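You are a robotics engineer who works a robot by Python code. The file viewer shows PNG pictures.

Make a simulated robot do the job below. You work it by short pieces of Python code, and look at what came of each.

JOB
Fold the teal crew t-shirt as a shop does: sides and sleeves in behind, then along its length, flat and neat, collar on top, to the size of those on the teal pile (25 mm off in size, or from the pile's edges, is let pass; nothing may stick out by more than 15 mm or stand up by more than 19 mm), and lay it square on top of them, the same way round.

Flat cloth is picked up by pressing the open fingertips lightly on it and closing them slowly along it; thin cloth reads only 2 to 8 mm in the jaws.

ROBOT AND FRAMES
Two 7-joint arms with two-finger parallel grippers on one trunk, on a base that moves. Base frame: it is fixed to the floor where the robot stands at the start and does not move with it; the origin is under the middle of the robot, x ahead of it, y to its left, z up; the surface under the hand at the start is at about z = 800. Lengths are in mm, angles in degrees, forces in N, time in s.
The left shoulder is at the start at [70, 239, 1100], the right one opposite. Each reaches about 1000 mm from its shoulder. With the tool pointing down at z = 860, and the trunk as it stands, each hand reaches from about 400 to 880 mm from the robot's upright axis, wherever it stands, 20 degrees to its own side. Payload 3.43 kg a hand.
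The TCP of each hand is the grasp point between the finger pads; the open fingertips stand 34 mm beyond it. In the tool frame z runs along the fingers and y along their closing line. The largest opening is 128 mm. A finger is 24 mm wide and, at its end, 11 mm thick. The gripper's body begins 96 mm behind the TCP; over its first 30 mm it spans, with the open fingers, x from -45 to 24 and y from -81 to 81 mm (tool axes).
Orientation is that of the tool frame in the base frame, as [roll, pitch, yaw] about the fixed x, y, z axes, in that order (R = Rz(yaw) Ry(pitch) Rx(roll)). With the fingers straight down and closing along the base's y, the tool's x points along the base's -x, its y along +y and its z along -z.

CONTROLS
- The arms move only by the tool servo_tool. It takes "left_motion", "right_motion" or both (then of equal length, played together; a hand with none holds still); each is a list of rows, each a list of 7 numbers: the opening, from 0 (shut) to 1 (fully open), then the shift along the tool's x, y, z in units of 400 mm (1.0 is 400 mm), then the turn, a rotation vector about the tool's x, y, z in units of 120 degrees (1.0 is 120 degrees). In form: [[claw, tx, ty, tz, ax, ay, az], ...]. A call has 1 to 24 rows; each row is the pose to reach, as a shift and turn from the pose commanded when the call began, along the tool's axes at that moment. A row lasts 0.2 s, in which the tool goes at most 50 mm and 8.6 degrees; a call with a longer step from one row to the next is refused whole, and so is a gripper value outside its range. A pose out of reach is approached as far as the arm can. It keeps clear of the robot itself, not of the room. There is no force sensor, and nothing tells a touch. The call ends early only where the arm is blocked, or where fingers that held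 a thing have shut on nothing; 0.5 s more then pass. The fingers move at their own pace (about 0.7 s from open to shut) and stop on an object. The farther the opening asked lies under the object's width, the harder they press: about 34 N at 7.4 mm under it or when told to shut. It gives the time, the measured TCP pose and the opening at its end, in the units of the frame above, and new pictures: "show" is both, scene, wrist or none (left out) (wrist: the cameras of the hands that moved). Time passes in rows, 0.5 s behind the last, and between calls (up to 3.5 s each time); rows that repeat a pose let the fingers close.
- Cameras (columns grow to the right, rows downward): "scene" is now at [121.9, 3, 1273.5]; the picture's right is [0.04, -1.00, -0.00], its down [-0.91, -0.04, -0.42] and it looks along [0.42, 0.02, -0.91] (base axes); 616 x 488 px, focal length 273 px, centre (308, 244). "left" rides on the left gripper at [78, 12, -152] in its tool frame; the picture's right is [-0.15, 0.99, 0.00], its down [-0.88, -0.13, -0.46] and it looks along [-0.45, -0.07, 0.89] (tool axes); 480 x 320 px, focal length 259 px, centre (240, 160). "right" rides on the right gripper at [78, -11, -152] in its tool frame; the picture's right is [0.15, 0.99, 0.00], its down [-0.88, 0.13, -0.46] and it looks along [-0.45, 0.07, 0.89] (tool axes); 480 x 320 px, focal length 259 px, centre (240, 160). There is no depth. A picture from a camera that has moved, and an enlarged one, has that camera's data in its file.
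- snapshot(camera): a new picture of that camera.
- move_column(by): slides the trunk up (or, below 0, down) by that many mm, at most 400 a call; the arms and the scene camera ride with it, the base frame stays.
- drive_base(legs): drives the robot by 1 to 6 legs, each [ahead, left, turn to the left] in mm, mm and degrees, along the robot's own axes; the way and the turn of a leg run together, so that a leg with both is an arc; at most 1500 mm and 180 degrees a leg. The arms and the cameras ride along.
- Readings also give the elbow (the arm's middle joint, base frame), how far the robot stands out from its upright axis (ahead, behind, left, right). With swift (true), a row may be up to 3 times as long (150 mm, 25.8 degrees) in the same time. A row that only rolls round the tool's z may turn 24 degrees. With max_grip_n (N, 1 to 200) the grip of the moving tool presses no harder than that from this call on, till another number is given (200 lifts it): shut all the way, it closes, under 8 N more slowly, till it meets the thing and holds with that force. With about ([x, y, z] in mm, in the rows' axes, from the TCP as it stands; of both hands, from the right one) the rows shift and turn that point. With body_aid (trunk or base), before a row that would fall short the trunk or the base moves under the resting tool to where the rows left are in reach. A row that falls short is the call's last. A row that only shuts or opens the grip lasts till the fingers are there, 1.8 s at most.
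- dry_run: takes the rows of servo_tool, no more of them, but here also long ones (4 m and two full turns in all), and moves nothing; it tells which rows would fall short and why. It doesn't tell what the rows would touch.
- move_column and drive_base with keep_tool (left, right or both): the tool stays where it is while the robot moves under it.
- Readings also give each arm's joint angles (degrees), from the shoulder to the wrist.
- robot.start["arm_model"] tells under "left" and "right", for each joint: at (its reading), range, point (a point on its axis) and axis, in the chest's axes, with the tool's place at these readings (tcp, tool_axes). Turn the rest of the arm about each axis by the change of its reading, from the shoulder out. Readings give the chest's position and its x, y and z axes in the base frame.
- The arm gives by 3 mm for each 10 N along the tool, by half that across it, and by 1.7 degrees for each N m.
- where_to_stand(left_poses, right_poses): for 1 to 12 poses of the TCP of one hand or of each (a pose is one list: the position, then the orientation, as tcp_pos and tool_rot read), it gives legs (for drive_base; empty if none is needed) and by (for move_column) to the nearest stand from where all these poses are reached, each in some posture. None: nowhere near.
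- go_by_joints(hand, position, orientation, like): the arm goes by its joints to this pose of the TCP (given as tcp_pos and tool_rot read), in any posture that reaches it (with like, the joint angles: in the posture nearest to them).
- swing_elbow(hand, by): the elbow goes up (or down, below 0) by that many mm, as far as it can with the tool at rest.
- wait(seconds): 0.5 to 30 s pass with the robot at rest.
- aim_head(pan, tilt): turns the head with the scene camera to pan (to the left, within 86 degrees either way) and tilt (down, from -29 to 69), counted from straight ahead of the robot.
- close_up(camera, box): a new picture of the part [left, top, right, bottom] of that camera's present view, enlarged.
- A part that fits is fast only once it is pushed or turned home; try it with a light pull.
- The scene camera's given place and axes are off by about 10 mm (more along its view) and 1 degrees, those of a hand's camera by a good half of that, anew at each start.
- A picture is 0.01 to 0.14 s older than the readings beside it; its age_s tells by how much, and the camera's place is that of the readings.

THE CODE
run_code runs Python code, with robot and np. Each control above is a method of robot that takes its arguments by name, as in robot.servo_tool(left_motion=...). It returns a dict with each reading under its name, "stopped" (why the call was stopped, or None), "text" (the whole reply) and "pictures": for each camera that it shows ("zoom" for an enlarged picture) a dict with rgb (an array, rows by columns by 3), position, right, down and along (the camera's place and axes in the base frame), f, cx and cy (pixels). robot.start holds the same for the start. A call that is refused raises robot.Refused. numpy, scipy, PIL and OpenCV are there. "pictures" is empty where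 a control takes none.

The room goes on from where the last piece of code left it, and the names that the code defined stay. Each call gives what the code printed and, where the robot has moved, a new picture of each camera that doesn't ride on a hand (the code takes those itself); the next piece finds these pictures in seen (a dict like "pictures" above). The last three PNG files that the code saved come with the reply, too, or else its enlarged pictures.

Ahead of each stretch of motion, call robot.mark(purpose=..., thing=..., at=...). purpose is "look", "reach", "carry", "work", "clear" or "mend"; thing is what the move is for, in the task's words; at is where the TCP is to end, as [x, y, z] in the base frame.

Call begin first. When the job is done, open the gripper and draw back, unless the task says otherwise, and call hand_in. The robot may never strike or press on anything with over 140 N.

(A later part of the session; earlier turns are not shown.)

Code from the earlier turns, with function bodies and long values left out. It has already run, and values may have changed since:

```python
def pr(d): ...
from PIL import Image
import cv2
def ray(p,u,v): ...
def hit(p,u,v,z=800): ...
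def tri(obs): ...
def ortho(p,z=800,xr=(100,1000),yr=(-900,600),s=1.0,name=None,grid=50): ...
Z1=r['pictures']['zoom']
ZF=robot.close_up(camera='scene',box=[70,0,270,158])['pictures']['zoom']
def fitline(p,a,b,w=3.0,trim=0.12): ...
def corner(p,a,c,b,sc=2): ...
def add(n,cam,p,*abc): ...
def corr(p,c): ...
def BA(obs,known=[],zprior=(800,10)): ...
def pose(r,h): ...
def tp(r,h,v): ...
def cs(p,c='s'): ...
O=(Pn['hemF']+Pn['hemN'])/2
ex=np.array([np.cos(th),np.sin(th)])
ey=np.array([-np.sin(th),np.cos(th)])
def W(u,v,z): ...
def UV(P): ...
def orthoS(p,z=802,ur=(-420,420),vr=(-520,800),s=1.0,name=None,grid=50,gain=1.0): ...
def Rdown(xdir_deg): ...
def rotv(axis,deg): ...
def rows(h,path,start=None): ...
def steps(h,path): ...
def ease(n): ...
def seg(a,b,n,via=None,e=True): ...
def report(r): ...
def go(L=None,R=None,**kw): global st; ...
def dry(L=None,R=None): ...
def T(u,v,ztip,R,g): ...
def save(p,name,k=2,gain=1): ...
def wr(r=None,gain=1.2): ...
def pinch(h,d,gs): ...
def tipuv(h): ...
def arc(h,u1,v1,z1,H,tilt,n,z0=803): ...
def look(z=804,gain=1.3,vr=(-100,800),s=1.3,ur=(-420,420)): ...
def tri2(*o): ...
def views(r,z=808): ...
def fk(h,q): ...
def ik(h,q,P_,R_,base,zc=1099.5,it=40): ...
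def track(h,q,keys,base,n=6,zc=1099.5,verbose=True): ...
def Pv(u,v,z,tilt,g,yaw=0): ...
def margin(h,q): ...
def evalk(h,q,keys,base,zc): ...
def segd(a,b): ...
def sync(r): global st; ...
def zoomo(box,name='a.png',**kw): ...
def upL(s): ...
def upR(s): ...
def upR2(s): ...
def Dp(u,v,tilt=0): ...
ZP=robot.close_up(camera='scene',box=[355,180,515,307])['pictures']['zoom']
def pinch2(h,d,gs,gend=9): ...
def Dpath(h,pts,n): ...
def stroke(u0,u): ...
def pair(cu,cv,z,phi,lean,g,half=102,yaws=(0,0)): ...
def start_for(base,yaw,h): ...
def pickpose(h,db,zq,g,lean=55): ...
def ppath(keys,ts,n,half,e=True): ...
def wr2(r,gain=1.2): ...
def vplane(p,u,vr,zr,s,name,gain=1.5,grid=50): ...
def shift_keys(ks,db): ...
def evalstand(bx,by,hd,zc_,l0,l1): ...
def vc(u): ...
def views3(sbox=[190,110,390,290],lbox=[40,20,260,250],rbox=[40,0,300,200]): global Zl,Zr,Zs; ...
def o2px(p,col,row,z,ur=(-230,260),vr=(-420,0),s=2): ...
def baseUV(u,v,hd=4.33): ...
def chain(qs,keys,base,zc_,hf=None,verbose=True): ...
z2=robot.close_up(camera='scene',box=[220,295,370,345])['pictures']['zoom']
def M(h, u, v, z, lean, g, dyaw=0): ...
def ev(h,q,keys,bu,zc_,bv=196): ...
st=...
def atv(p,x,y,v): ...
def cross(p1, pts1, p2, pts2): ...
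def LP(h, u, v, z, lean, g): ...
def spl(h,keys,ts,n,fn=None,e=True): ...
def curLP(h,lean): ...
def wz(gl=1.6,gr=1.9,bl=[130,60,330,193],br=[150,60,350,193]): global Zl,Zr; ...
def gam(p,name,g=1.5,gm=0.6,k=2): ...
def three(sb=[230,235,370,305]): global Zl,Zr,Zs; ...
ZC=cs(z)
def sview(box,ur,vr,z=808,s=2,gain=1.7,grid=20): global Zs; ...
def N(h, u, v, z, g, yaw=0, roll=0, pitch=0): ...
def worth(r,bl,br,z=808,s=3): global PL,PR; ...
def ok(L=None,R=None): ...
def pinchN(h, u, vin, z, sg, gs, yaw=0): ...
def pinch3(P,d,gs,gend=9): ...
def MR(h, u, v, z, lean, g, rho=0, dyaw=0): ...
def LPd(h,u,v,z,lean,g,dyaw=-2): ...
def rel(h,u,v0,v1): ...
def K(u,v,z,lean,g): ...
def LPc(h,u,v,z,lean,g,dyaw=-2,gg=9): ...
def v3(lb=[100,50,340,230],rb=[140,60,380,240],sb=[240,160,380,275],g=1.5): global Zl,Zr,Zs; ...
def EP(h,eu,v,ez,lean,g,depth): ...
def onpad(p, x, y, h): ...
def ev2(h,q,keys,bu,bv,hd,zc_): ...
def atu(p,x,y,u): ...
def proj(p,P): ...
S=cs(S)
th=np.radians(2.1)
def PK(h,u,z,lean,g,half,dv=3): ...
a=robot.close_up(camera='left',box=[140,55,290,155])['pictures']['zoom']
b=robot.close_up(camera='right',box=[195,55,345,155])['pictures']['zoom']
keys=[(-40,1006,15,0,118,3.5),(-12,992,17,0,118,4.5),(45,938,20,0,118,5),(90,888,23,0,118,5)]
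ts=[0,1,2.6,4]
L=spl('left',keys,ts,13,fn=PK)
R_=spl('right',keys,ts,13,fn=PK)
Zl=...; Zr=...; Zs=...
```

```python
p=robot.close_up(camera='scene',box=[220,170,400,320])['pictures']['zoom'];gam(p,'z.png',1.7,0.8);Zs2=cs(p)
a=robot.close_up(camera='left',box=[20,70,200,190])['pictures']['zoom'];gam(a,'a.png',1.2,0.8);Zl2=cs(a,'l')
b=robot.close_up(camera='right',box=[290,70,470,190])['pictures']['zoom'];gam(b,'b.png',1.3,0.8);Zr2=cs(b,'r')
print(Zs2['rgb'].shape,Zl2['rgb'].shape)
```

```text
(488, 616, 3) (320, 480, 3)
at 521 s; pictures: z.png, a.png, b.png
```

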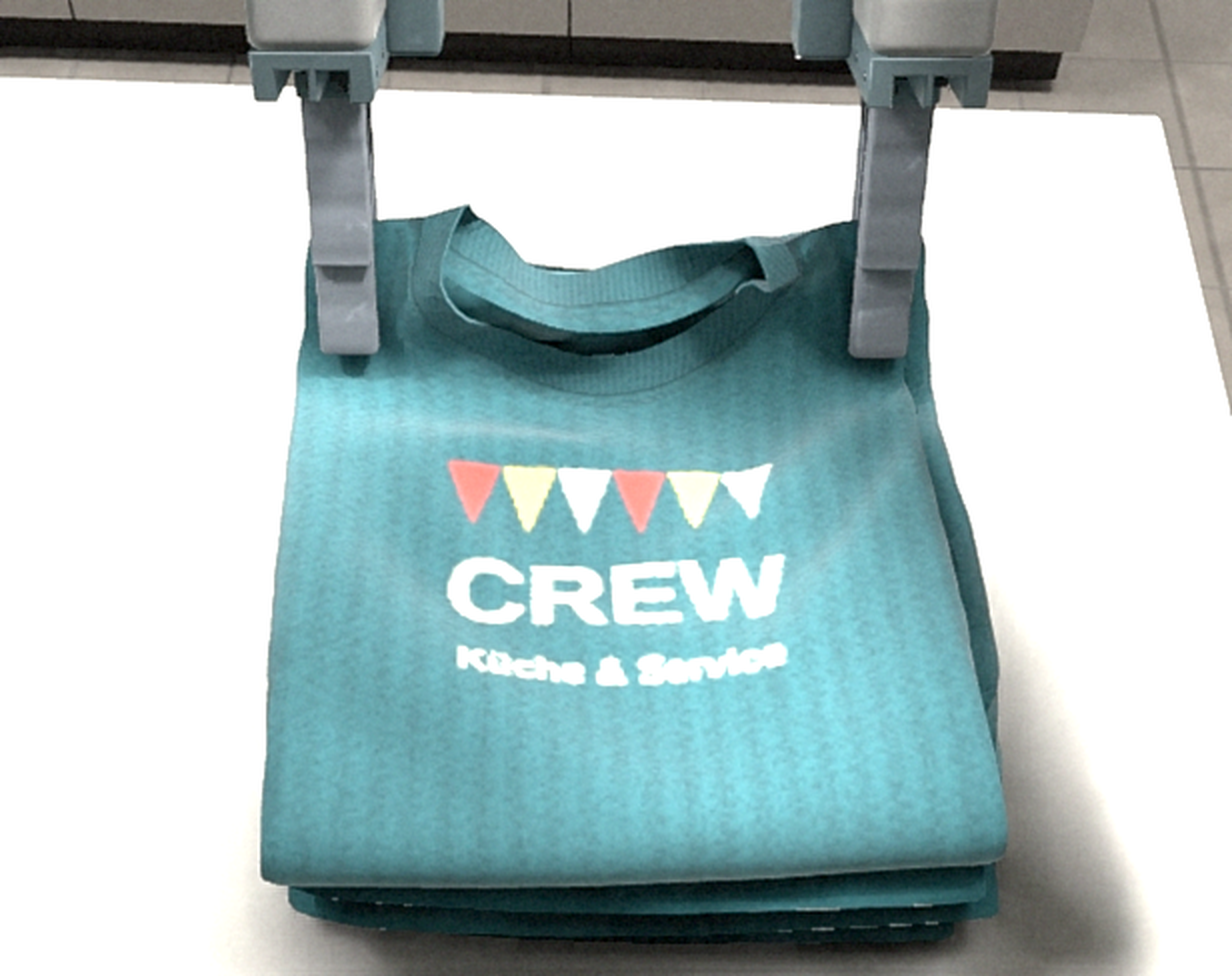

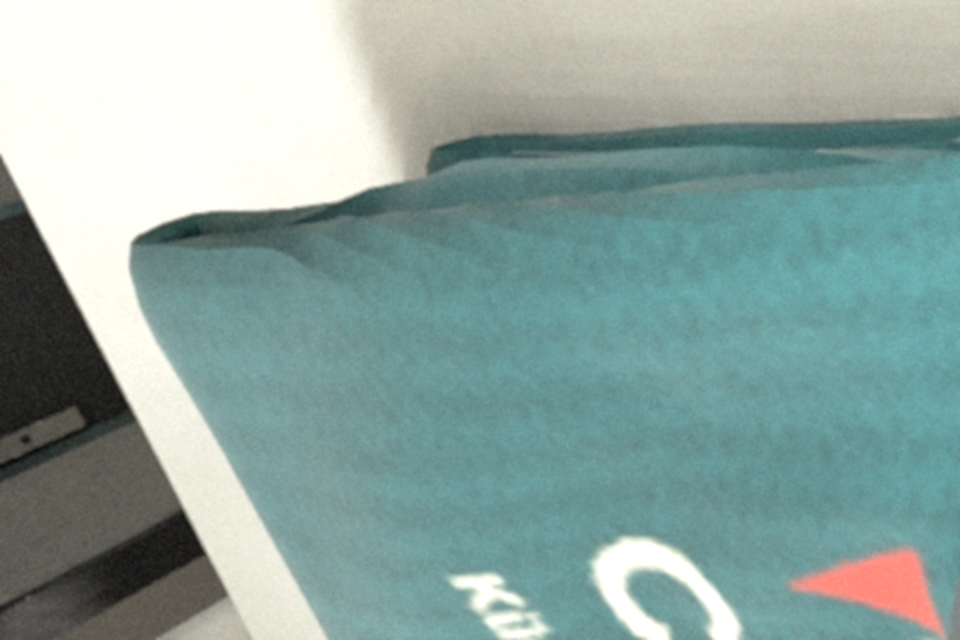

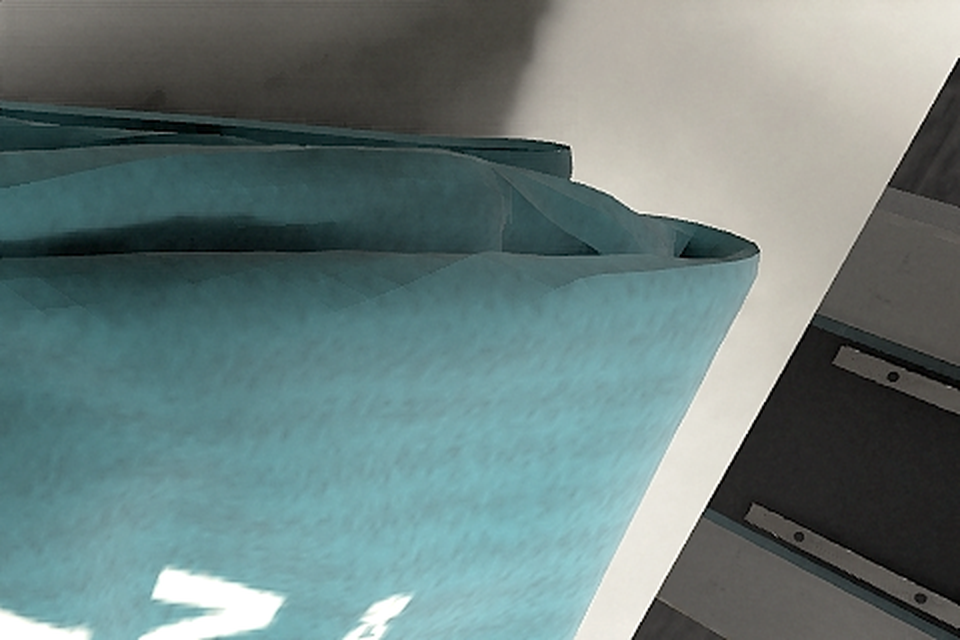

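```python
print('left fold corner',tri2((Zs2,262,875),(Zl2,132,247)))
print('right fold corner',tri2((Zs2,1003,850),(Zr2,758,255)))
for nm,(x,y) in dict(Lcorner=(262,875),Rcorner=(1003,850),mid=(630,880),pileL=(290,890),pileR=(985,895),pileR2=(997,910),bulge=(998,660),bulge2=(965,540),Rtop=(960,600),Ledge=(272,660),Ledge2=(295,420)).items():
    print(nm,[ (z,UV(hit(Zs2,x/2,y/2,z)).round(0)) for z in (845,854,862,870,880)])
print('C top-left',tri2((Zs2,465,562),(Zl2,660,545)))
print('red tip',tri2((Zs2,473,521),(Zl2,790,585)))
print('W',tri2((Zs2,785,555),(Zr2,168,569)))
for x,y in [(450,152),(200,150),(500,170),(570,180),(640,213),(0,152),(570,148)]:
    print((x,y),[ (z,UV(hit(Zr2,x/2,y/2,z)).round(0)) for z in (840,854,860,866)])
for x,y in [(132,247),(200,215),(330,205),(420,178),(470,160),(750,147),(950,150),(430,155)]:
    print((x,y),[ (z,UV(hit(Zl2,x/2,y/2,z)).round(0)) for z in (840,854,860,866)])
```

```text
left fold corner (array([-166.7,  -77.4]), np.float64(878.2), [array([ 1.2, -0.2]), array([-1.4, -1.8])])
right fold corner (array([-148.4, -348.4]), np.float64(882.4), [array([-1.1, -0.2]), array([ 1.3, -1.5])])
Lcorner [(845, array([-152.,  -70.])), (854, array([-156.,  -72.])), (862, array([-160.,  -73.])), (870, array([-163.,  -75.])), (880, array([-168.,  -77.]))]
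Rcorner [(845, array([-130., -358.])), (854, array([-135., -356.])), (862, array([-139., -354.])), (870, array([-142., -352.])), (880, array([-147., -350.]))]
mid [(845, array([-149., -212.])), (854, array([-153., -212.])), (862, array([-156., -212.])), (870, array([-160., -212.])), (880, array([-165., -211.]))]
pileL [(845, array([-158.,  -81.])), (854, array([-162.,  -83.])), (862, array([-165.,  -85.])), (870, array([-169.,  -86.])), (880, array([-173.,  -88.]))]
pileR [(845, array([-150., -349.])), (854, array([-154., -347.])), (862, array([-157., -345.])), (870, array([-161., -344.])), (880, array([-166., -341.]))]
pileR2 [(845, array([-156., -353.])), (854, array([-160., -351.])), (862, array([-163., -349.])), (870, array([-167., -347.])), (880, array([-171., -345.]))]
bulge [(845, array([ -43., -366.])), (854, array([ -48., -363.])), (862, array([ -53., -361.])), (870, array([ -58., -359.])), (880, array([ -65., -357.]))]
bulge2 [(845, array([  19., -358.])), (854, array([  13., -355.])), (862, array([   7., -353.])), (870, array([   1., -351.])), (880, array([  -6., -349.]))]
Rtop [(845, array([ -13., -352.])), (854, array([ -19., -350.])), (862, array([ -24., -348.])), (870, array([ -30., -346.])), (880, array([ -36., -344.]))]
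Ledge [(845, array([-55., -60.])), (854, array([-61., -62.])), (862, array([-65., -64.])), (870, array([-70., -65.])), (880, array([-76., -68.]))]
Ledge2 [(845, array([ 74., -52.])), (854, array([ 67., -54.])), (862, array([ 61., -56.])), (870, array([ 54., -58.])), (880, array([ 46., -60.]))]
C top-left (array([ -31.4, -137.3]), np.float64(884.7), [array([-4.3,  2. ]), array([4.3, 8.9])])
red tip (array([  -5.9, -141.8]), np.float64(880.8), [array([-0.4,  0.2]), array([0.4, 0.9])])
W (array([ -16.2, -273. ]), np.float64(879.0), [array([-0.1, -0. ]), array([ 0.1, -0.2])])
(450, 152) [(840, array([ -96., -354.])), (854, array([ -78., -356.])), (860, array([ -70., -357.])), (866, array([ -63., -358.]))]
(200, 150) [(840, array([ -25., -348.])), (854, array([ -12., -351.])), (860, array([  -6., -352.])), (866, array([  -0., -354.]))]
(500, 170) [(840, array([-114., -351.])), (854, array([ -95., -354.])), (860, array([ -87., -355.])), (866, array([ -79., -356.]))]
(570, 180) [(840, array([-140., -351.])), (854, array([-119., -353.])), (860, array([-110., -355.])), (866, array([-101., -356.]))]
(640, 213) [(840, array([-171., -345.])), (854, array([-148., -348.])), (860, array([-138., -349.])), (866, array([-129., -350.]))]
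(0, 152) [(840, array([  23., -344.])), (854, array([  33., -347.])), (860, array([  37., -348.])), (866, array([  42., -350.]))]
(570, 148) [(840, array([-135., -358.])), (854, array([-114., -360.])), (860, array([-105., -361.])), (866, array([ -97., -362.]))]
(132, 247) [(840, array([-238.,  -94.])), (854, array([-212.,  -88.])), (860, array([-200.,  -86.])), (866, array([-189.,  -83.]))]
(200, 215) [(840, array([-203.,  -84.])), (854, array([-179.,  -79.])), (860, array([-169.,  -77.])), (866, array([-159.,  -75.]))]
(330, 205) [(840, array([-153.,  -81.])), (854, array([-132.,  -76.])), (860, array([-124.,  -74.])), (866, array([-115.,  -72.]))]
(420, 178) [(840, array([-119.,  -74.])), (854, array([-101.,  -70.])), (860, array([-93., -68.])), (866, array([-85., -66.]))]
(470, 160) [(840, array([-102.,  -70.])), (854, array([-84., -66.])), (860, array([-77., -64.])), (866, array([-70., -62.]))]
(750, 147) [(840, array([-24., -67.])), (854, array([-12., -63.])), (860, array([ -6., -62.])), (866, array([ -1., -60.]))]
(950, 150) [(840, array([ 22., -68.])), (854, array([ 31., -64.])), (860, array([ 35., -62.])), (866, array([ 39., -60.]))]
(430, 155) [(840, array([-113.,  -69.])), (854, array([-95., -65.])), (860, array([-88., -63.])), (866, array([-80., -61.]))]
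at 521 s; pictures: none, as the robot has not moved
```

```python
p=robot.close_up(camera='scene',box=[255,175,365,255])['pictures']['zoom'];gam(p,'z.png',1.9,0.8);Zs3=cs(p)
a=robot.close_up(camera='left',box=[180,80,330,240])['pictures']['zoom'];gam(a,'a.png',1.6,0.7);Zl3=cs(a,'l')
b=robot.close_up(camera='right',box=[160,80,320,250])['pictures']['zoom'];gam(b,'b.png',1.8,0.7);Zr3=cs(b,'r')
print(st['text'])
```

```text
time_s: 521.1
left_tcp_pos: [627.8, -408.6, 918.9]
left_tool_rot: [-157.1, 0.2, 96.6]
left_grip_width: 8.1
left_joint angles: [78.2, 11.3, -89.3, 49.8, 96.7, -98.7, -50.3]
left_elbow: [417.0, -243.0, 1196.0]
right_tcp_pos: [654.7, -642.9, 919.7]
right_tool_rot: [157.1, -0.2, -83.7]
right_grip_width: 8.1
right_joint angles: [77.5, 13.0, -87.1, 50.0, 94.0, -100.5, -52.8]
right_elbow: [475.0, -836.0, 1192.0]
left joints allow a turn about the tool's z of: [120.0, -220.0]
right joints allow a turn about the tool's z of: [230.0, -110.0]
trunk travel left (down, up): [-762.0, 178.0]
robot x, y, heading: [-39.4, -586.0, 5.7]
stands out: [840.0, 300.0, 360.0, 380.0]
chest position: [-31.6, -582.0, 1282.3]
chest axes: [[0.9949, 0.1011, -0.0052], [-0.1011, 0.9949, 0.0001], [0.0052, 0.0005, 1.0]]
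head pan, tilt: [0.0, 52.0]
at 521 s; pictures: z.png, a.png, b.png
```

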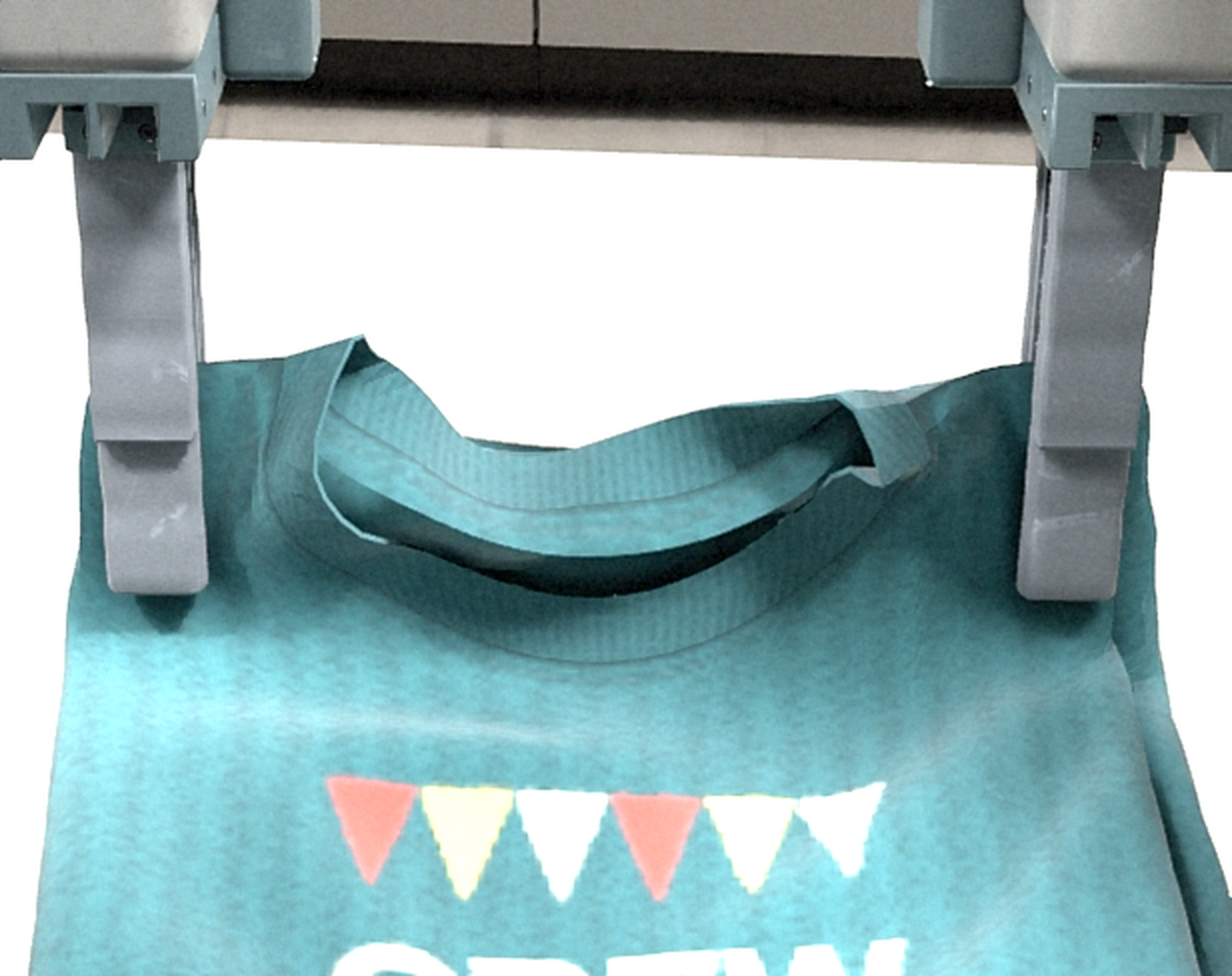

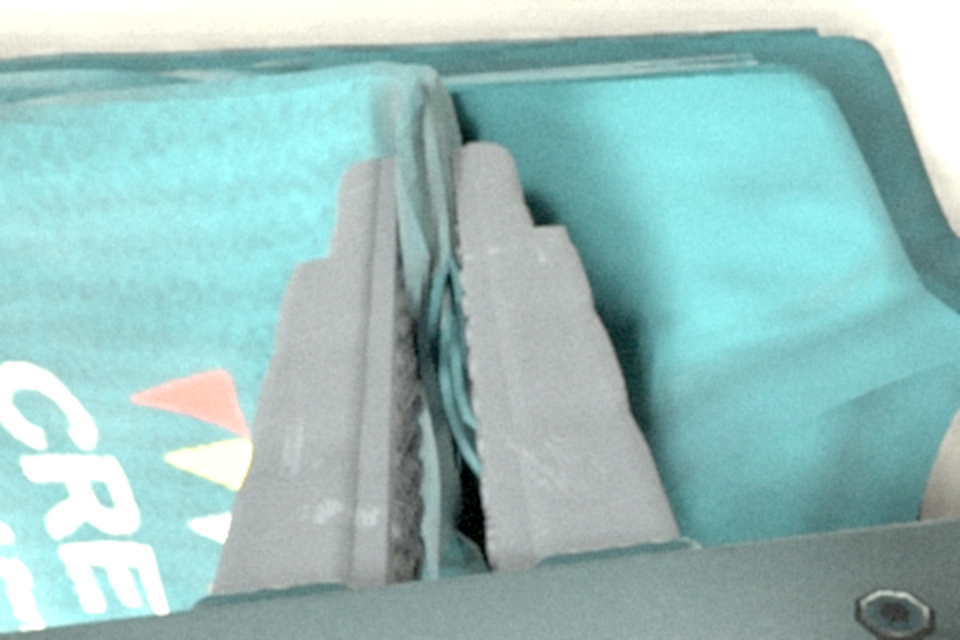

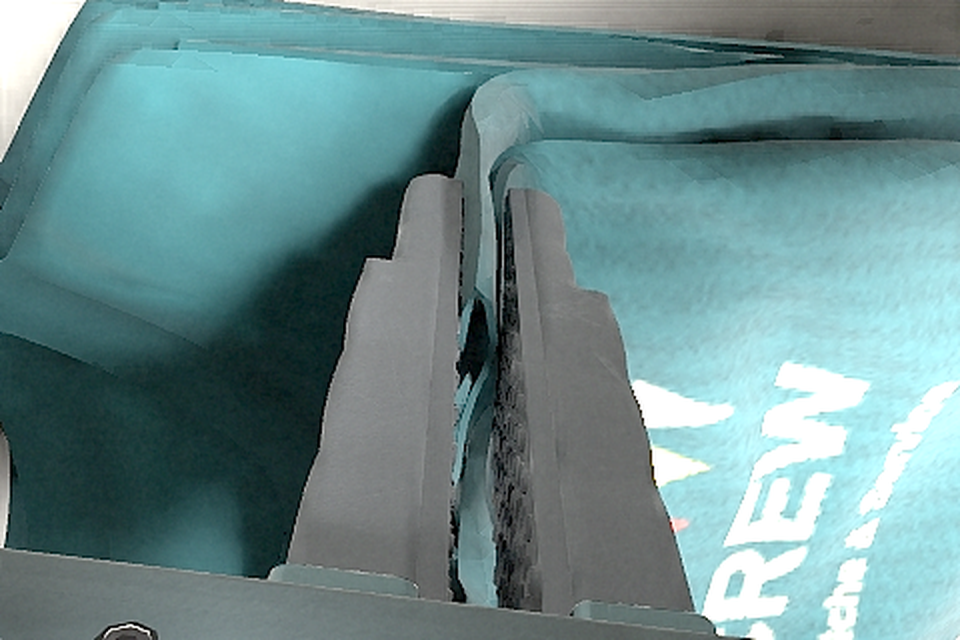

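```python
def FK_(u,z,lean,g):
    l=np.radians(lean);return (u-g/2*np.cos(l),z+g/2*np.sin(l))
# path given for the far (lower) finger's inner tip
k1=[(93.7,886.4,23,8),(97,878,23,8)]
def mk(h,uf,zf,lean,g,gcmd=None):
    u,z=FK_(uf,zf,lean,g);return PK(h,u,z,lean,g if gcmd is None else gcmd,118,5)
L=[];R=[]
for h,out in (('left',L),('right',R)):
    out+= [mk(h,95.5,882,23,8,0),mk(h,97,878,23,8,0)]
    out+= [mk(h,97,878,23,18),mk(h,98,878,23,32),mk(h,101,878,22,44)]
    keys=[(101,878,22,44),(125,881,17,45),(155,888,10,45),(180,903,4,45),(186,945,-4,45),(182,985,-10,45)]
    out+= spl(h,keys,[0,1,2,3,4.2,5.4],10,fn=mk,e=False)
print(ok(L,R))
d=robot.dry_run(left_motion=rows('left',L),right_motion=rows('right',R));print(d['text'][:600])
for x in L: print(np.round(UV(x[0]+34*x[1][:,2]),0),round((x[0]+34*x[1][:,2])[2]),x[2])
```

```text
[(np.float64(18.6), np.float64(3.8)), (np.float64(18.6), np.float64(3.8))]
every row is in reach
True
every row is in reach
[ 87. -81.] 884 0
[ 89. -81.] 880 0
[ 84. -81.] 882 18
[ 79. -81.] 884 32
[ 76. -81.] 886 44
[ 88. -81.] 887 44.731268
[101. -80.] 888 45.0
[117. -80.] 890 45.0
[133. -79.] 893 45.0
[148. -78.] 900 45.0
[155. -78.] 910 45.0
[158. -78.] 929 45.0
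[159. -78.] 947 45.0
[158. -78.] 964 45.0
[156. -78.] 981 45.0
at 521 s; pictures: scene
```

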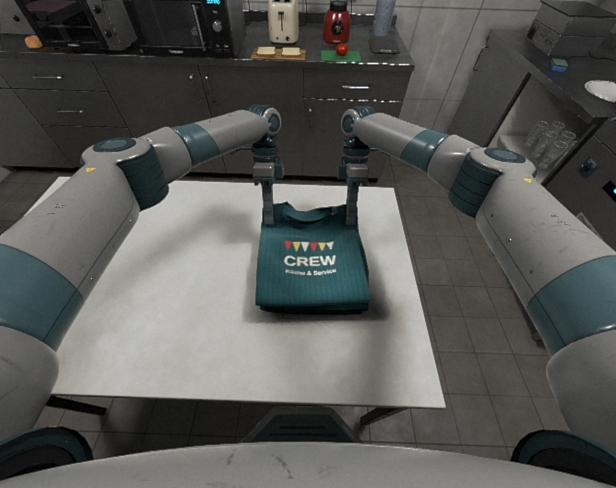

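```python
robot.mark(purpose='clear',thing='teal crew t-shirt',at=list(map(float,L[-1][0])))
r=go(L,R,max_grip_n=18)
v3(lb=[0,0,480,320],rb=[0,0,480,320],sb=[220,170,400,320],g=1.3)
```

```text
left tip uvz [155.7 -77.9] 980.3 err [ 0.1  0.3 -0.8] ang 0.1 grip 44.4 J [87.9, 22.7, -91.4, 80.8, 79.5, -82.2, -30.4]
right tip uvz [ 164.7 -314.3] 981.2 err [0.6 0.  0.1] ang 0.3 grip 44.0 J [86.5, 24.9, -88.8, 81.0, 78.3, -83.7, -34.1]
t 524.8 stopped None base [-39.4, -586.0, 5.7] chest [-31.4, -582.1, 1280.7]
at 525 s; pictures: scene, a.png, b.png, z.png
```

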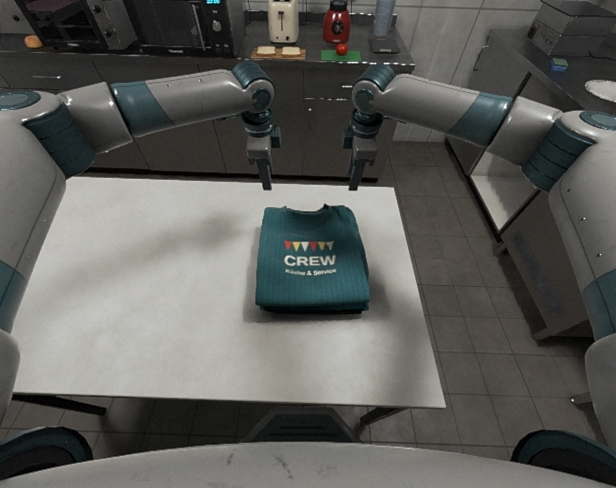

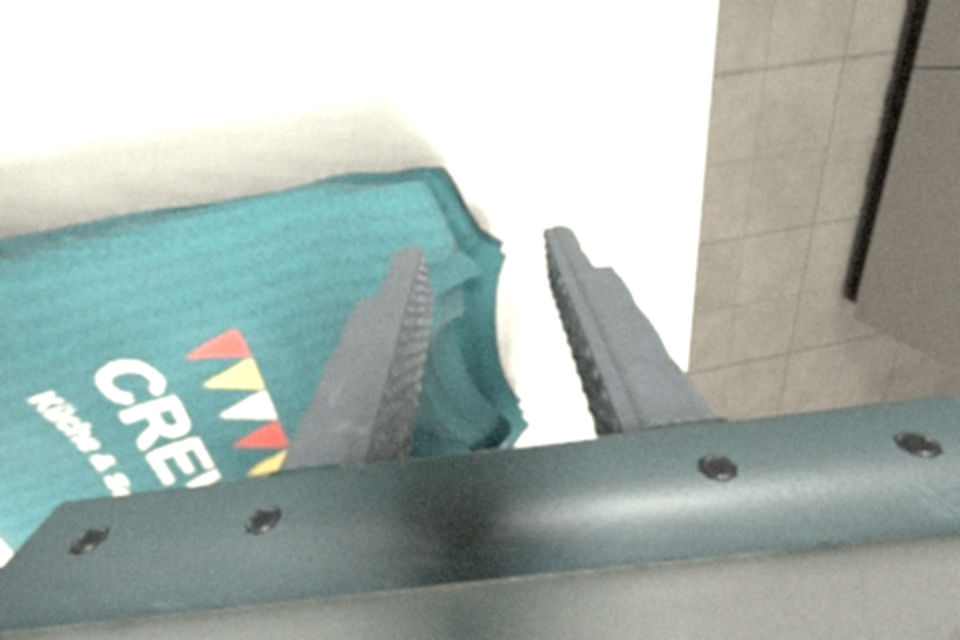

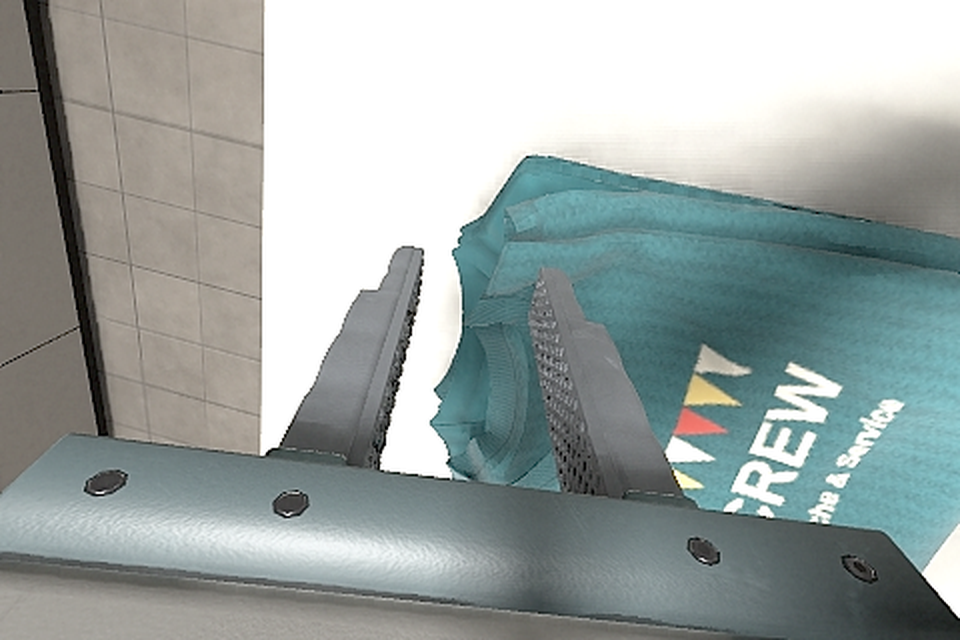

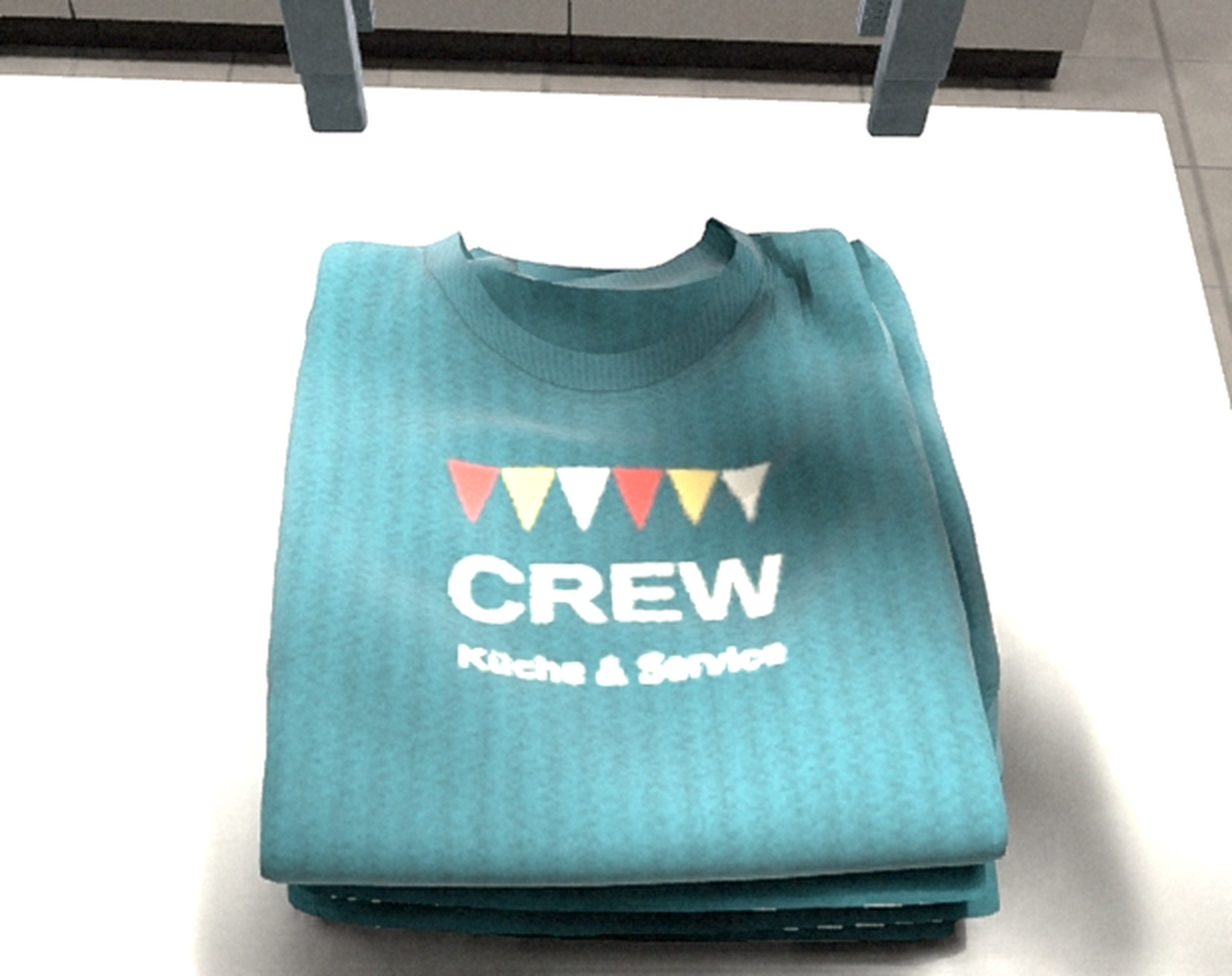

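```python
Sfull=Zs;Lfull=Zl;Rfull=Zr
p=robot.close_up(camera='scene',box=[255,180,365,260])['pictures']['zoom'];gam(p,'z.png',1.9,0.8);Zs=cs(p)
a=robot.close_up(camera='left',box=[130,70,330,240])['pictures']['zoom'];gam(a,'a.png',1.5,0.8);Zl=cs(a,'l')
b=robot.close_up(camera='right',box=[180,65,380,245])['pictures']['zoom'];gam(b,'b.png',1.8,0.8);Zr=cs(b,'r')
```

```text
at 525 s; pictures: z.png, a.png, b.png
```

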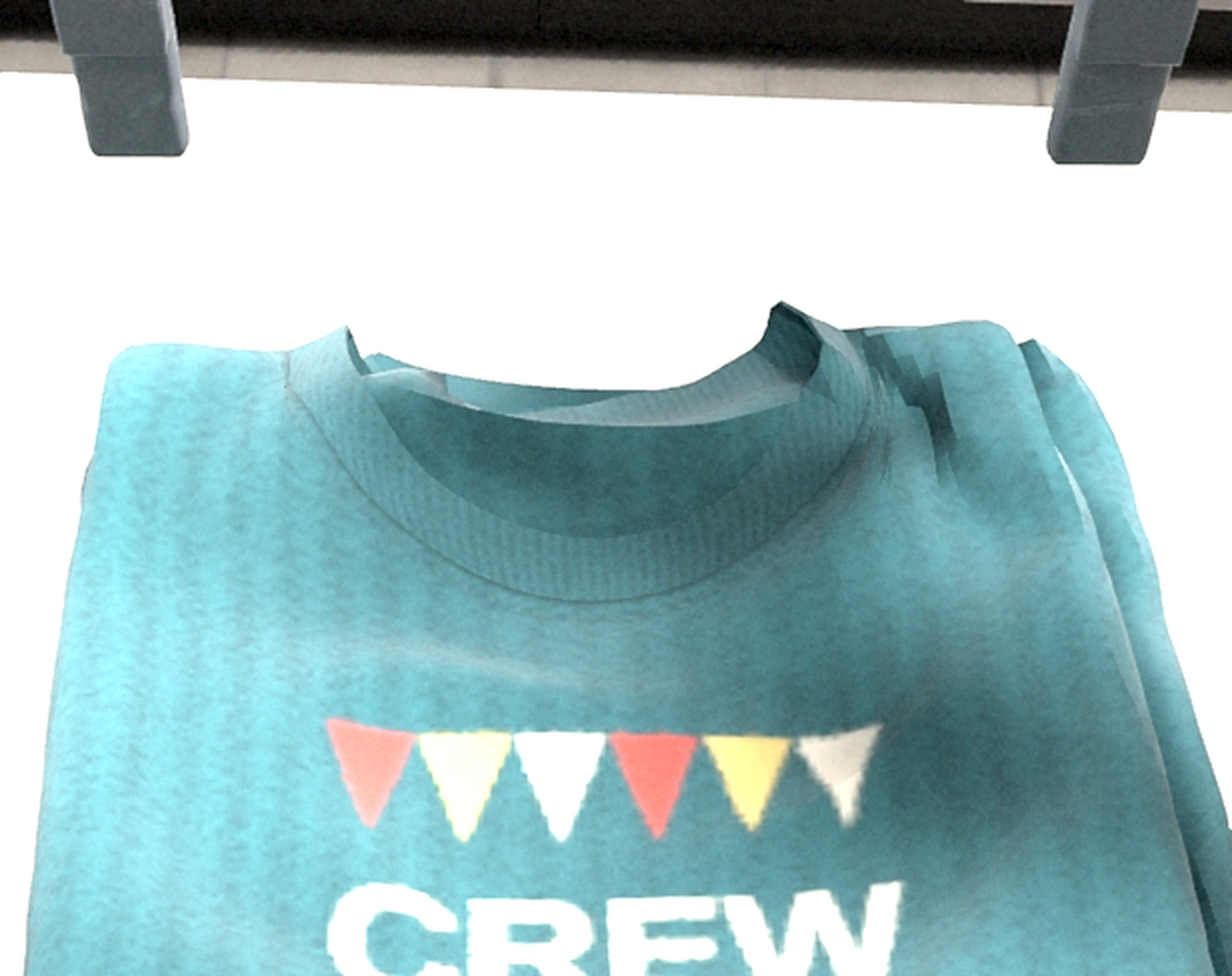

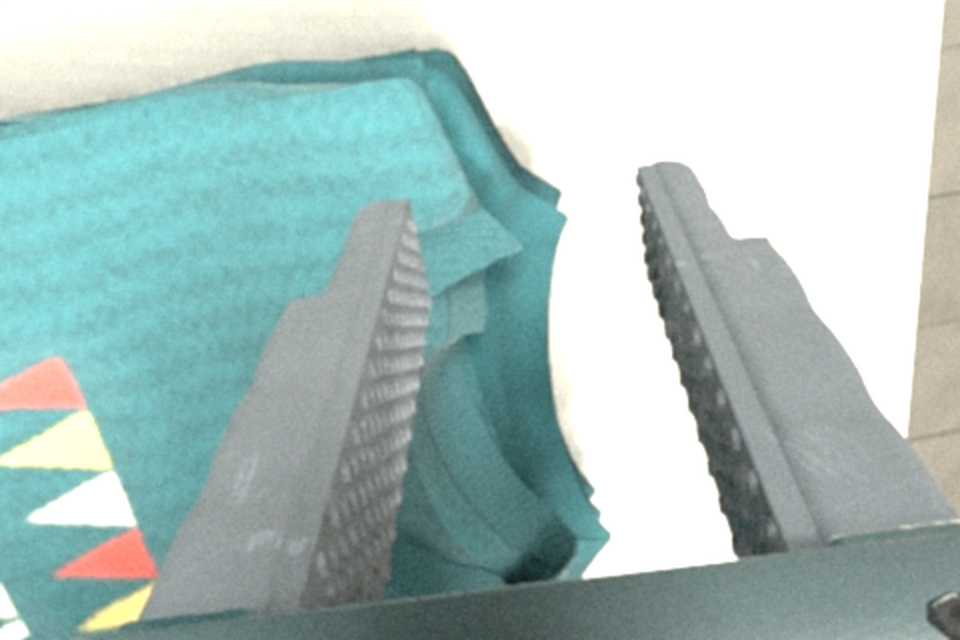

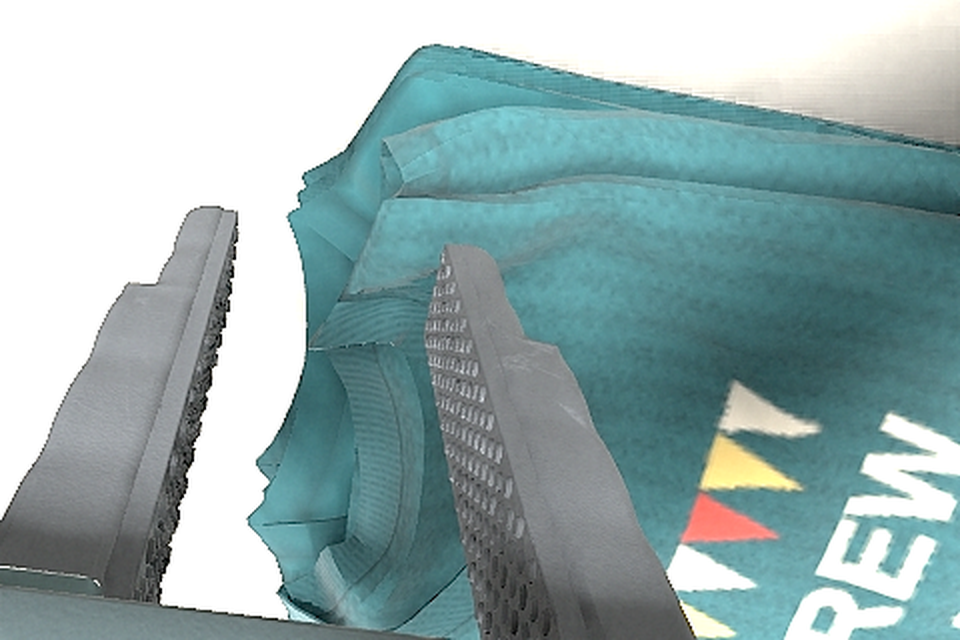

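```python
print('L neck',tri2((Zs,347,326),(Zl,522,250)), tri2((Zs,347,326),(Zr,281,595)))
print('R neck',tri2((Zs,781,302),(Zr,308,348)))
print('L shoulder',tri2((Zs,118,350),(Zl,410,80)))
print('L collar/shoulder seam',tri2((Zs,288,353),(Zl,482,208)))
print('R shoulder',tri2((Zs,1000,323),(Zr,385,198)))
print('R hem corner',tri2((Zs,1032,340),(Zr,384,140)))
print('R collar kink',tri2((Zs,820,345),(Zr,392,343)))
print('flag1 TL',tri2((Zs,327,718),(Zl,60,357)),'flag6 TR',tri2((Zs,883,724),(Zr,735,380)))
print('flag6 tip',tri2((Zs,850,826),(Zr,820,428)),'flag4 tip',tri2((Zs,657,838),(Zr,778,537)),tri2((Zs,657,838),(Zl,55,575)))
print('flag3 tip',tri2((Zs,560,840),(Zl,27,520)))
print('pile neck L',tri2((Zl,566,217),(Zr,248,521)),'pile neck R',tri2((Zl,609,537),(Zr,288,215)))
# epipolar guides for the ridge
def epi(pa,x,y,pb,zs):
    return [(z,tuple((proj(pb,hit(pa,x/2,y/2,z))*2).round(0))) for z in zs]
for pt in [(620,425),(500,412),(750,412),(600,537),(600,390),(378,353),(365,375)]:
    print(pt,[(z,UV(hit(Zs,pt[0]/2,pt[1]/2,z)).round(0).tolist(),(proj(Zr,hit(Zs,pt[0]/2,pt[1]/2,z))*2).round(0).tolist(),(proj(Zl,hit(Zs,pt[0]/2,pt[1]/2,z))*2).round(0).tolist()) for z in (865,875,885,895,905)])
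```

```text
L neck (array([ 169.6, -122.9]), np.float64(874.5), [array([ 0.4, -0.3]), array([-0.3, -0.4])]) (array([ 168.3, -122.7]), np.float64(875.8), [array([-0.2, -0.2]), array([ 0.1, -0.1])])
R neck (array([ 177.1, -243.2]), np.float64(882.6), [array([-0.9, -0.9]), array([ 0.7, -0.7])])
L shoulder (array([142.4, -62.7]), np.float64(888.9), [array([-1.3,  0.6]), array([0.8, 1.2])])
L collar/shoulder seam (array([ 158.8, -107.2]), np.float64(873.9), [array([ 0.2, -0.1]), array([-0.1, -0.1])])
R shoulder (array([ 162.9, -304. ]), np.float64(889.9), [array([1.6, 1. ]), array([-1. ,  1.3])])
R hem corner (array([ 169. , -316.6]), np.float64(876.6), [array([4.6, 2.7]), array([-2.9,  3.7])])
R collar kink (array([ 150., -255.]), np.float64(891.1), [array([2.7, 2.3]), array([-1.9,  2.1])])
flag1 TL (array([  25.1, -129.3]), np.float64(881.5), [array([ 0.1, -0.1]), array([-0.1, -0.1])]) flag6 TR (array([  34. , -268.4]), np.float64(875.8), [array([-0.8, -0.4]), array([ 0.5, -0.5])])
flag6 tip (array([   1.5, -259.2]), np.float64(876.2), [array([-1. , -0.5]), array([ 0.6, -0.6])]) flag4 tip (array([  -3.6, -212.1]), np.float64(875.2), [array([-0.4, -0.3]), array([ 0.2, -0.2])]) (array([  -3.7, -212.2]), np.float64(875.0), [array([-0.3,  0.2]), array([0.2, 0.2])])
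flag3 tip (array([  -5.3, -188.4]), np.float64(874.9), [array([-0.4,  0.2]), array([0.2, 0.3])])
pile neck L (array([ 192.3, -127.1]), np.float64(840.8), [array([ 0.8, -0.1]), array([0.6, 0.1])]) pile neck R (array([ 198.8, -273.3]), np.float64(839.7), [array([ 1.4, -0.2]), array([1.5, 0.2])])
(620, 425) [(865, [144.0, -200.0], [380.0, 445.0], [471.0, 449.0]), (875, [135.0, -200.0], [401.0, 465.0], [448.0, 469.0]), (885, [125.0, -200.0], [423.0, 486.0], [424.0, 490.0]), (895, [116.0, -200.0], [446.0, 509.0], [399.0, 512.0]), (905, [106.0, -200.0], [471.0, 533.0], [372.0, 536.0])]
(500, 412) [(865, [147.0, -167.0], [355.0, 510.0], [468.0, 367.0]), (875, [138.0, -167.0], [374.0, 530.0], [444.0, 386.0]), (885, [128.0, -168.0], [395.0, 552.0], [419.0, 407.0]), (895, [119.0, -168.0], [417.0, 574.0], [392.0, 430.0]), (905, [109.0, -169.0], [440.0, 598.0], [364.0, 454.0])]
(750, 412) [(865, [151.0, -236.0], [384.0, 361.0], [500.0, 525.0]), (875, [141.0, -235.0], [406.0, 381.0], [479.0, 545.0]), (885, [132.0, -235.0], [429.0, 402.0], [457.0, 566.0]), (895, [122.0, -234.0], [453.0, 425.0], [433.0, 588.0]), (905, [112.0, -234.0], [479.0, 449.0], [408.0, 612.0])]
(600, 537) [(865, [103.0, -196.0], [481.0, 481.0], [355.0, 460.0]), (875, [94.0, -196.0], [503.0, 502.0], [330.0, 481.0]), (885, [85.0, -196.0], [526.0, 524.0], [304.0, 503.0]), (895, [76.0, -196.0], [551.0, 547.0], [277.0, 526.0]), (905, [67.0, -196.0], [577.0, 572.0], [247.0, 550.0])]
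(600, 390) [(865, [157.0, -194.0], [345.0, 448.0], [504.0, 428.0]), (875, [148.0, -194.0], [365.0, 469.0], [482.0, 448.0]), (885, [138.0, -194.0], [386.0, 490.0], [458.0, 469.0]), (895, [128.0, -194.0], [409.0, 512.0], [433.0, 491.0]), (905, [119.0, -194.0], [433.0, 536.0], [407.0, 515.0])]
(378, 353) [(865, [169.0, -131.0], [289.0, 563.0], [516.0, 262.0]), (875, [159.0, -132.0], [307.0, 583.0], [492.0, 282.0]), (885, [149.0, -133.0], [327.0, 603.0], [467.0, 302.0]), (895, [139.0, -134.0], [347.0, 625.0], [440.0, 324.0]), (905, [129.0, -135.0], [368.0, 649.0], [411.0, 347.0])]
(365, 375) [(865, [160.0, -128.0], [308.0, 574.0], [489.0, 258.0]), (875, [150.0, -129.0], [326.0, 593.0], [465.0, 278.0]), (885, [140.0, -130.0], [346.0, 614.0], [439.0, 298.0]), (895, [131.0, -131.0], [366.0, 636.0], [411.0, 320.0]), (905, [121.0, -133.0], [387.0, 660.0], [381.0, 344.0])]
at 525 s; pictures: none, as the robot has not moved
```

```python
def ST(P):
    u,v=UV(P);return np.array([u*np.cos(th)+(v+207)*np.sin(th),(v+207)*np.cos(th)-u*np.sin(th)])
def WST(s,t,z):
    return W(s*np.cos(th)-t*np.sin(th),-207+s*np.sin(th)+t*np.cos(th),z)
def orthoP(p,z,sr=(-200,230),tr=(-190,190),k=2.5,gain=1.8,grid=20,name=None):
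    ss=sr[1]-(np.arange(int((sr[1]-sr[0])*k))+.5)/k; ts=tr[1]-(np.arange(int((tr[1]-tr[0])*k))+.5)/k
    S,T_=np.meshgrid(ss,ts,indexing='ij')
    U=S*np.cos(th)-T_*np.sin(th);V=-207+S*np.sin(th)+T_*np.cos(th)
    P=np.concatenate([O+U[...,None]*ex+V[...,None]*ey,np.full(U.shape+(1,),z)],-1)
    uv=proj(p,P).astype(np.float32)
    im=cv2.remap(p['rgb'],uv[...,0]-0.5,uv[...,1]-0.5,cv2.INTER_CUBIC)
    im=np.ascontiguousarray((np.clip(im/255.*gain,0,1)**0.8*255).astype(np.uint8));ov=im.copy()
    for x in range(int(np.ceil(sr[0]/grid))*grid,sr[1]+1,grid):
        r=int(round((sr[1]-x)*k));cv2.line(ov,(0,r),(im.shape[1],r),(255,200,0),1)
    for y in range(int(np.ceil(tr[0]/grid))*grid,tr[1]+1,grid):
        c=int(round((tr[1]-y)*k));cv2.line(ov,(c,0),(c,im.shape[0]),(255,200,0),1)
    im=cv2.addWeighted(ov,0.25,im,0.75,0)
    for x in range(int(np.ceil(sr[0]/grid))*grid,sr[1]+1,grid):
        cv2.putText(im,str(x),(2,int(round((sr[1]-x)*k))-2),0,0.4,(255,40,40),1)
    for y in range(int(np.ceil(tr[0]/grid))*grid,tr[1]+1,grid):
        cv2.putText(im,str(y),(int(round((tr[1]-y)*k))+2,12),0,0.4,(255,40,40),1)
    if name: Image.fromarray(im).save(name)
    return im
orthoP(Sfull,873,name='a.png')
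# pictures of the bare pile kept from before?
c=[(k,np.round(v['position']).tolist(),round(v['f'])) for k,v in globals().items() if isinstance(v,dict) and 'rgb' in v and 'position' in v]
print(c)
```

```text
[('p', [103.0, -568.0, 1472.0], 1529), ('S0', [122.0, 3.0, 1274.0], 273), ('S1', [112.0, -57.0, 1287.0], 273), ('Z1', [112.0, -57.0, 1287.0], 885), ('ZF', [112.0, -57.0, 1287.0], 841), ('S2', [140.0, 0.0, 1291.0], 273), ('ZL', [140.0, 0.0, 1291.0], 1293), ('ZR', [140.0, 0.0, 1291.0], 1121), ('a', [655.0, -328.0, 1165.0], 487), ('b', [698.0, -716.0, 1167.0], 460), ('L1', [813.0, 250.0, 1017.0], 259), ('R1', [722.0, -216.0, 1017.0], 259), ('S3', [141.0, -1.0, 1291.0], 273), ('S', [95.0, -567.0, 1485.0], 273), ('z', [103.0, -568.0, 1474.0], 885), ('zs', [-270.0, -1.0, 1419.0], 1665), ('zh', [140.0, -1.0, 1291.0], 1401), ('LA', [406.0, 287.0, 1091.0], 259), ('RA', [520.0, -231.0, 1092.0], 259), ('zl2', [406.0, 287.0, 1091.0], 920), ('RB', [514.0, -231.0, 1098.0], 259), ('LB', [396.0, 282.0, 1098.0], 259), ('SB', [139.0, -0.0, 1290.0], 273), ('zt', [396.0, 282.0, 1098.0], 828), ('SR', [62.0, -105.0, 1331.0], 273), ('pl', [719.0, -109.0, 931.0], 259), ('ZP', [72.0, -202.0, 1422.0], 1049), ('zsA', [37.0, 89.0, 1419.0], 731), ('pr_', [289.0, 302.0, 1085.0], 259), ('zsB', [37.0, 90.0, 1418.0], 731), ('LC', [537.0, -7.0, 1082.0], 259), ('RC', [339.0, -46.0, 1082.0], 259), ('z2', [-140.0, -190.0, 1480.0], 1121), ('Sc', [82.0, -264.0, 1430.0], 273), ('Zs', [97.0, -567.0, 1484.0], 1529), ('Zl', [652.0, -333.0, 1164.0], 487), ('Zr', [699.0, -718.0, 1169.0], 460), ('Zs0', [-263.0, -174.0, 1445.0], 1066), ('Zr2', [733.0, -714.0, 1057.0], 690), ('ZC', [-257.0, -194.0, 1491.0], 1236), ('PL', [372.0, -353.0, 1351.0], 259), ('PR', [414.0, -748.0, 1352.0], 259), ('Za', [369.0, -359.0, 1350.0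], 460), ('Zb', [415.0, -750.0, 1354.0], 460), ('Zl2', [686.0, -329.0, 1055.0], 690), ('Zs2', [97.0, -567.0, 1486.0], 888), ('Zs3', [97.0, -567.0, 1486.0], 1529), ('Zl3', [686.0, -329.0, 1055.0], 518), ('Zr3', [733.0, -714.0, 1057.0], 487), ('Sfull', [97.0, -567.0, 1484.0], 888), ('Lfull', [652.0, -333.0, 1164.0], 259), ('Rfull', [699.0, -718.0, 1169.0], 259)]
at 525 s; pictures: a.png
```

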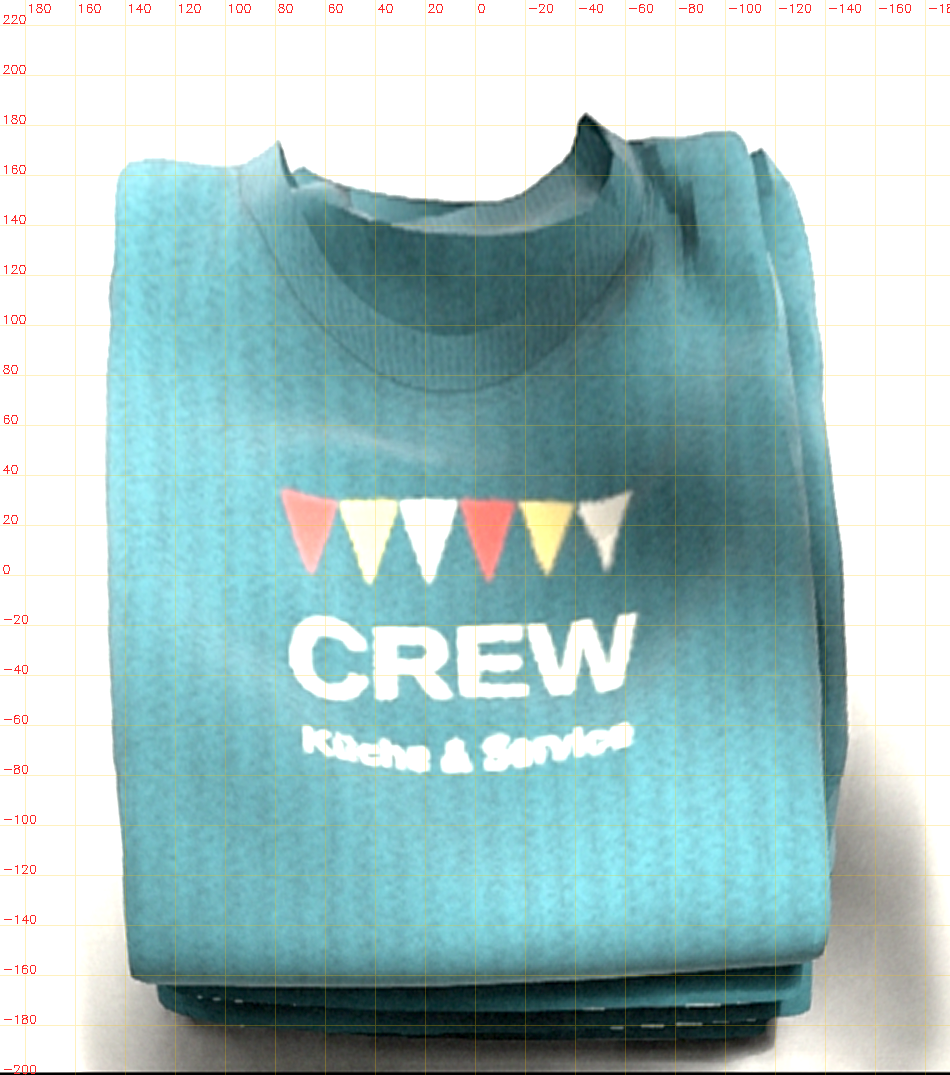

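```python
ims=[orthoP(p_,854,k=1.3,gain=1.8) for p_ in (ZP,Z1,ZF,S,ZC,z2)]
Image.fromarray(np.vstack([np.hstack(ims[:3]),np.hstack(ims[3:])])).save('a.png')
```

```text
at 525 s; pictures: a.png
```

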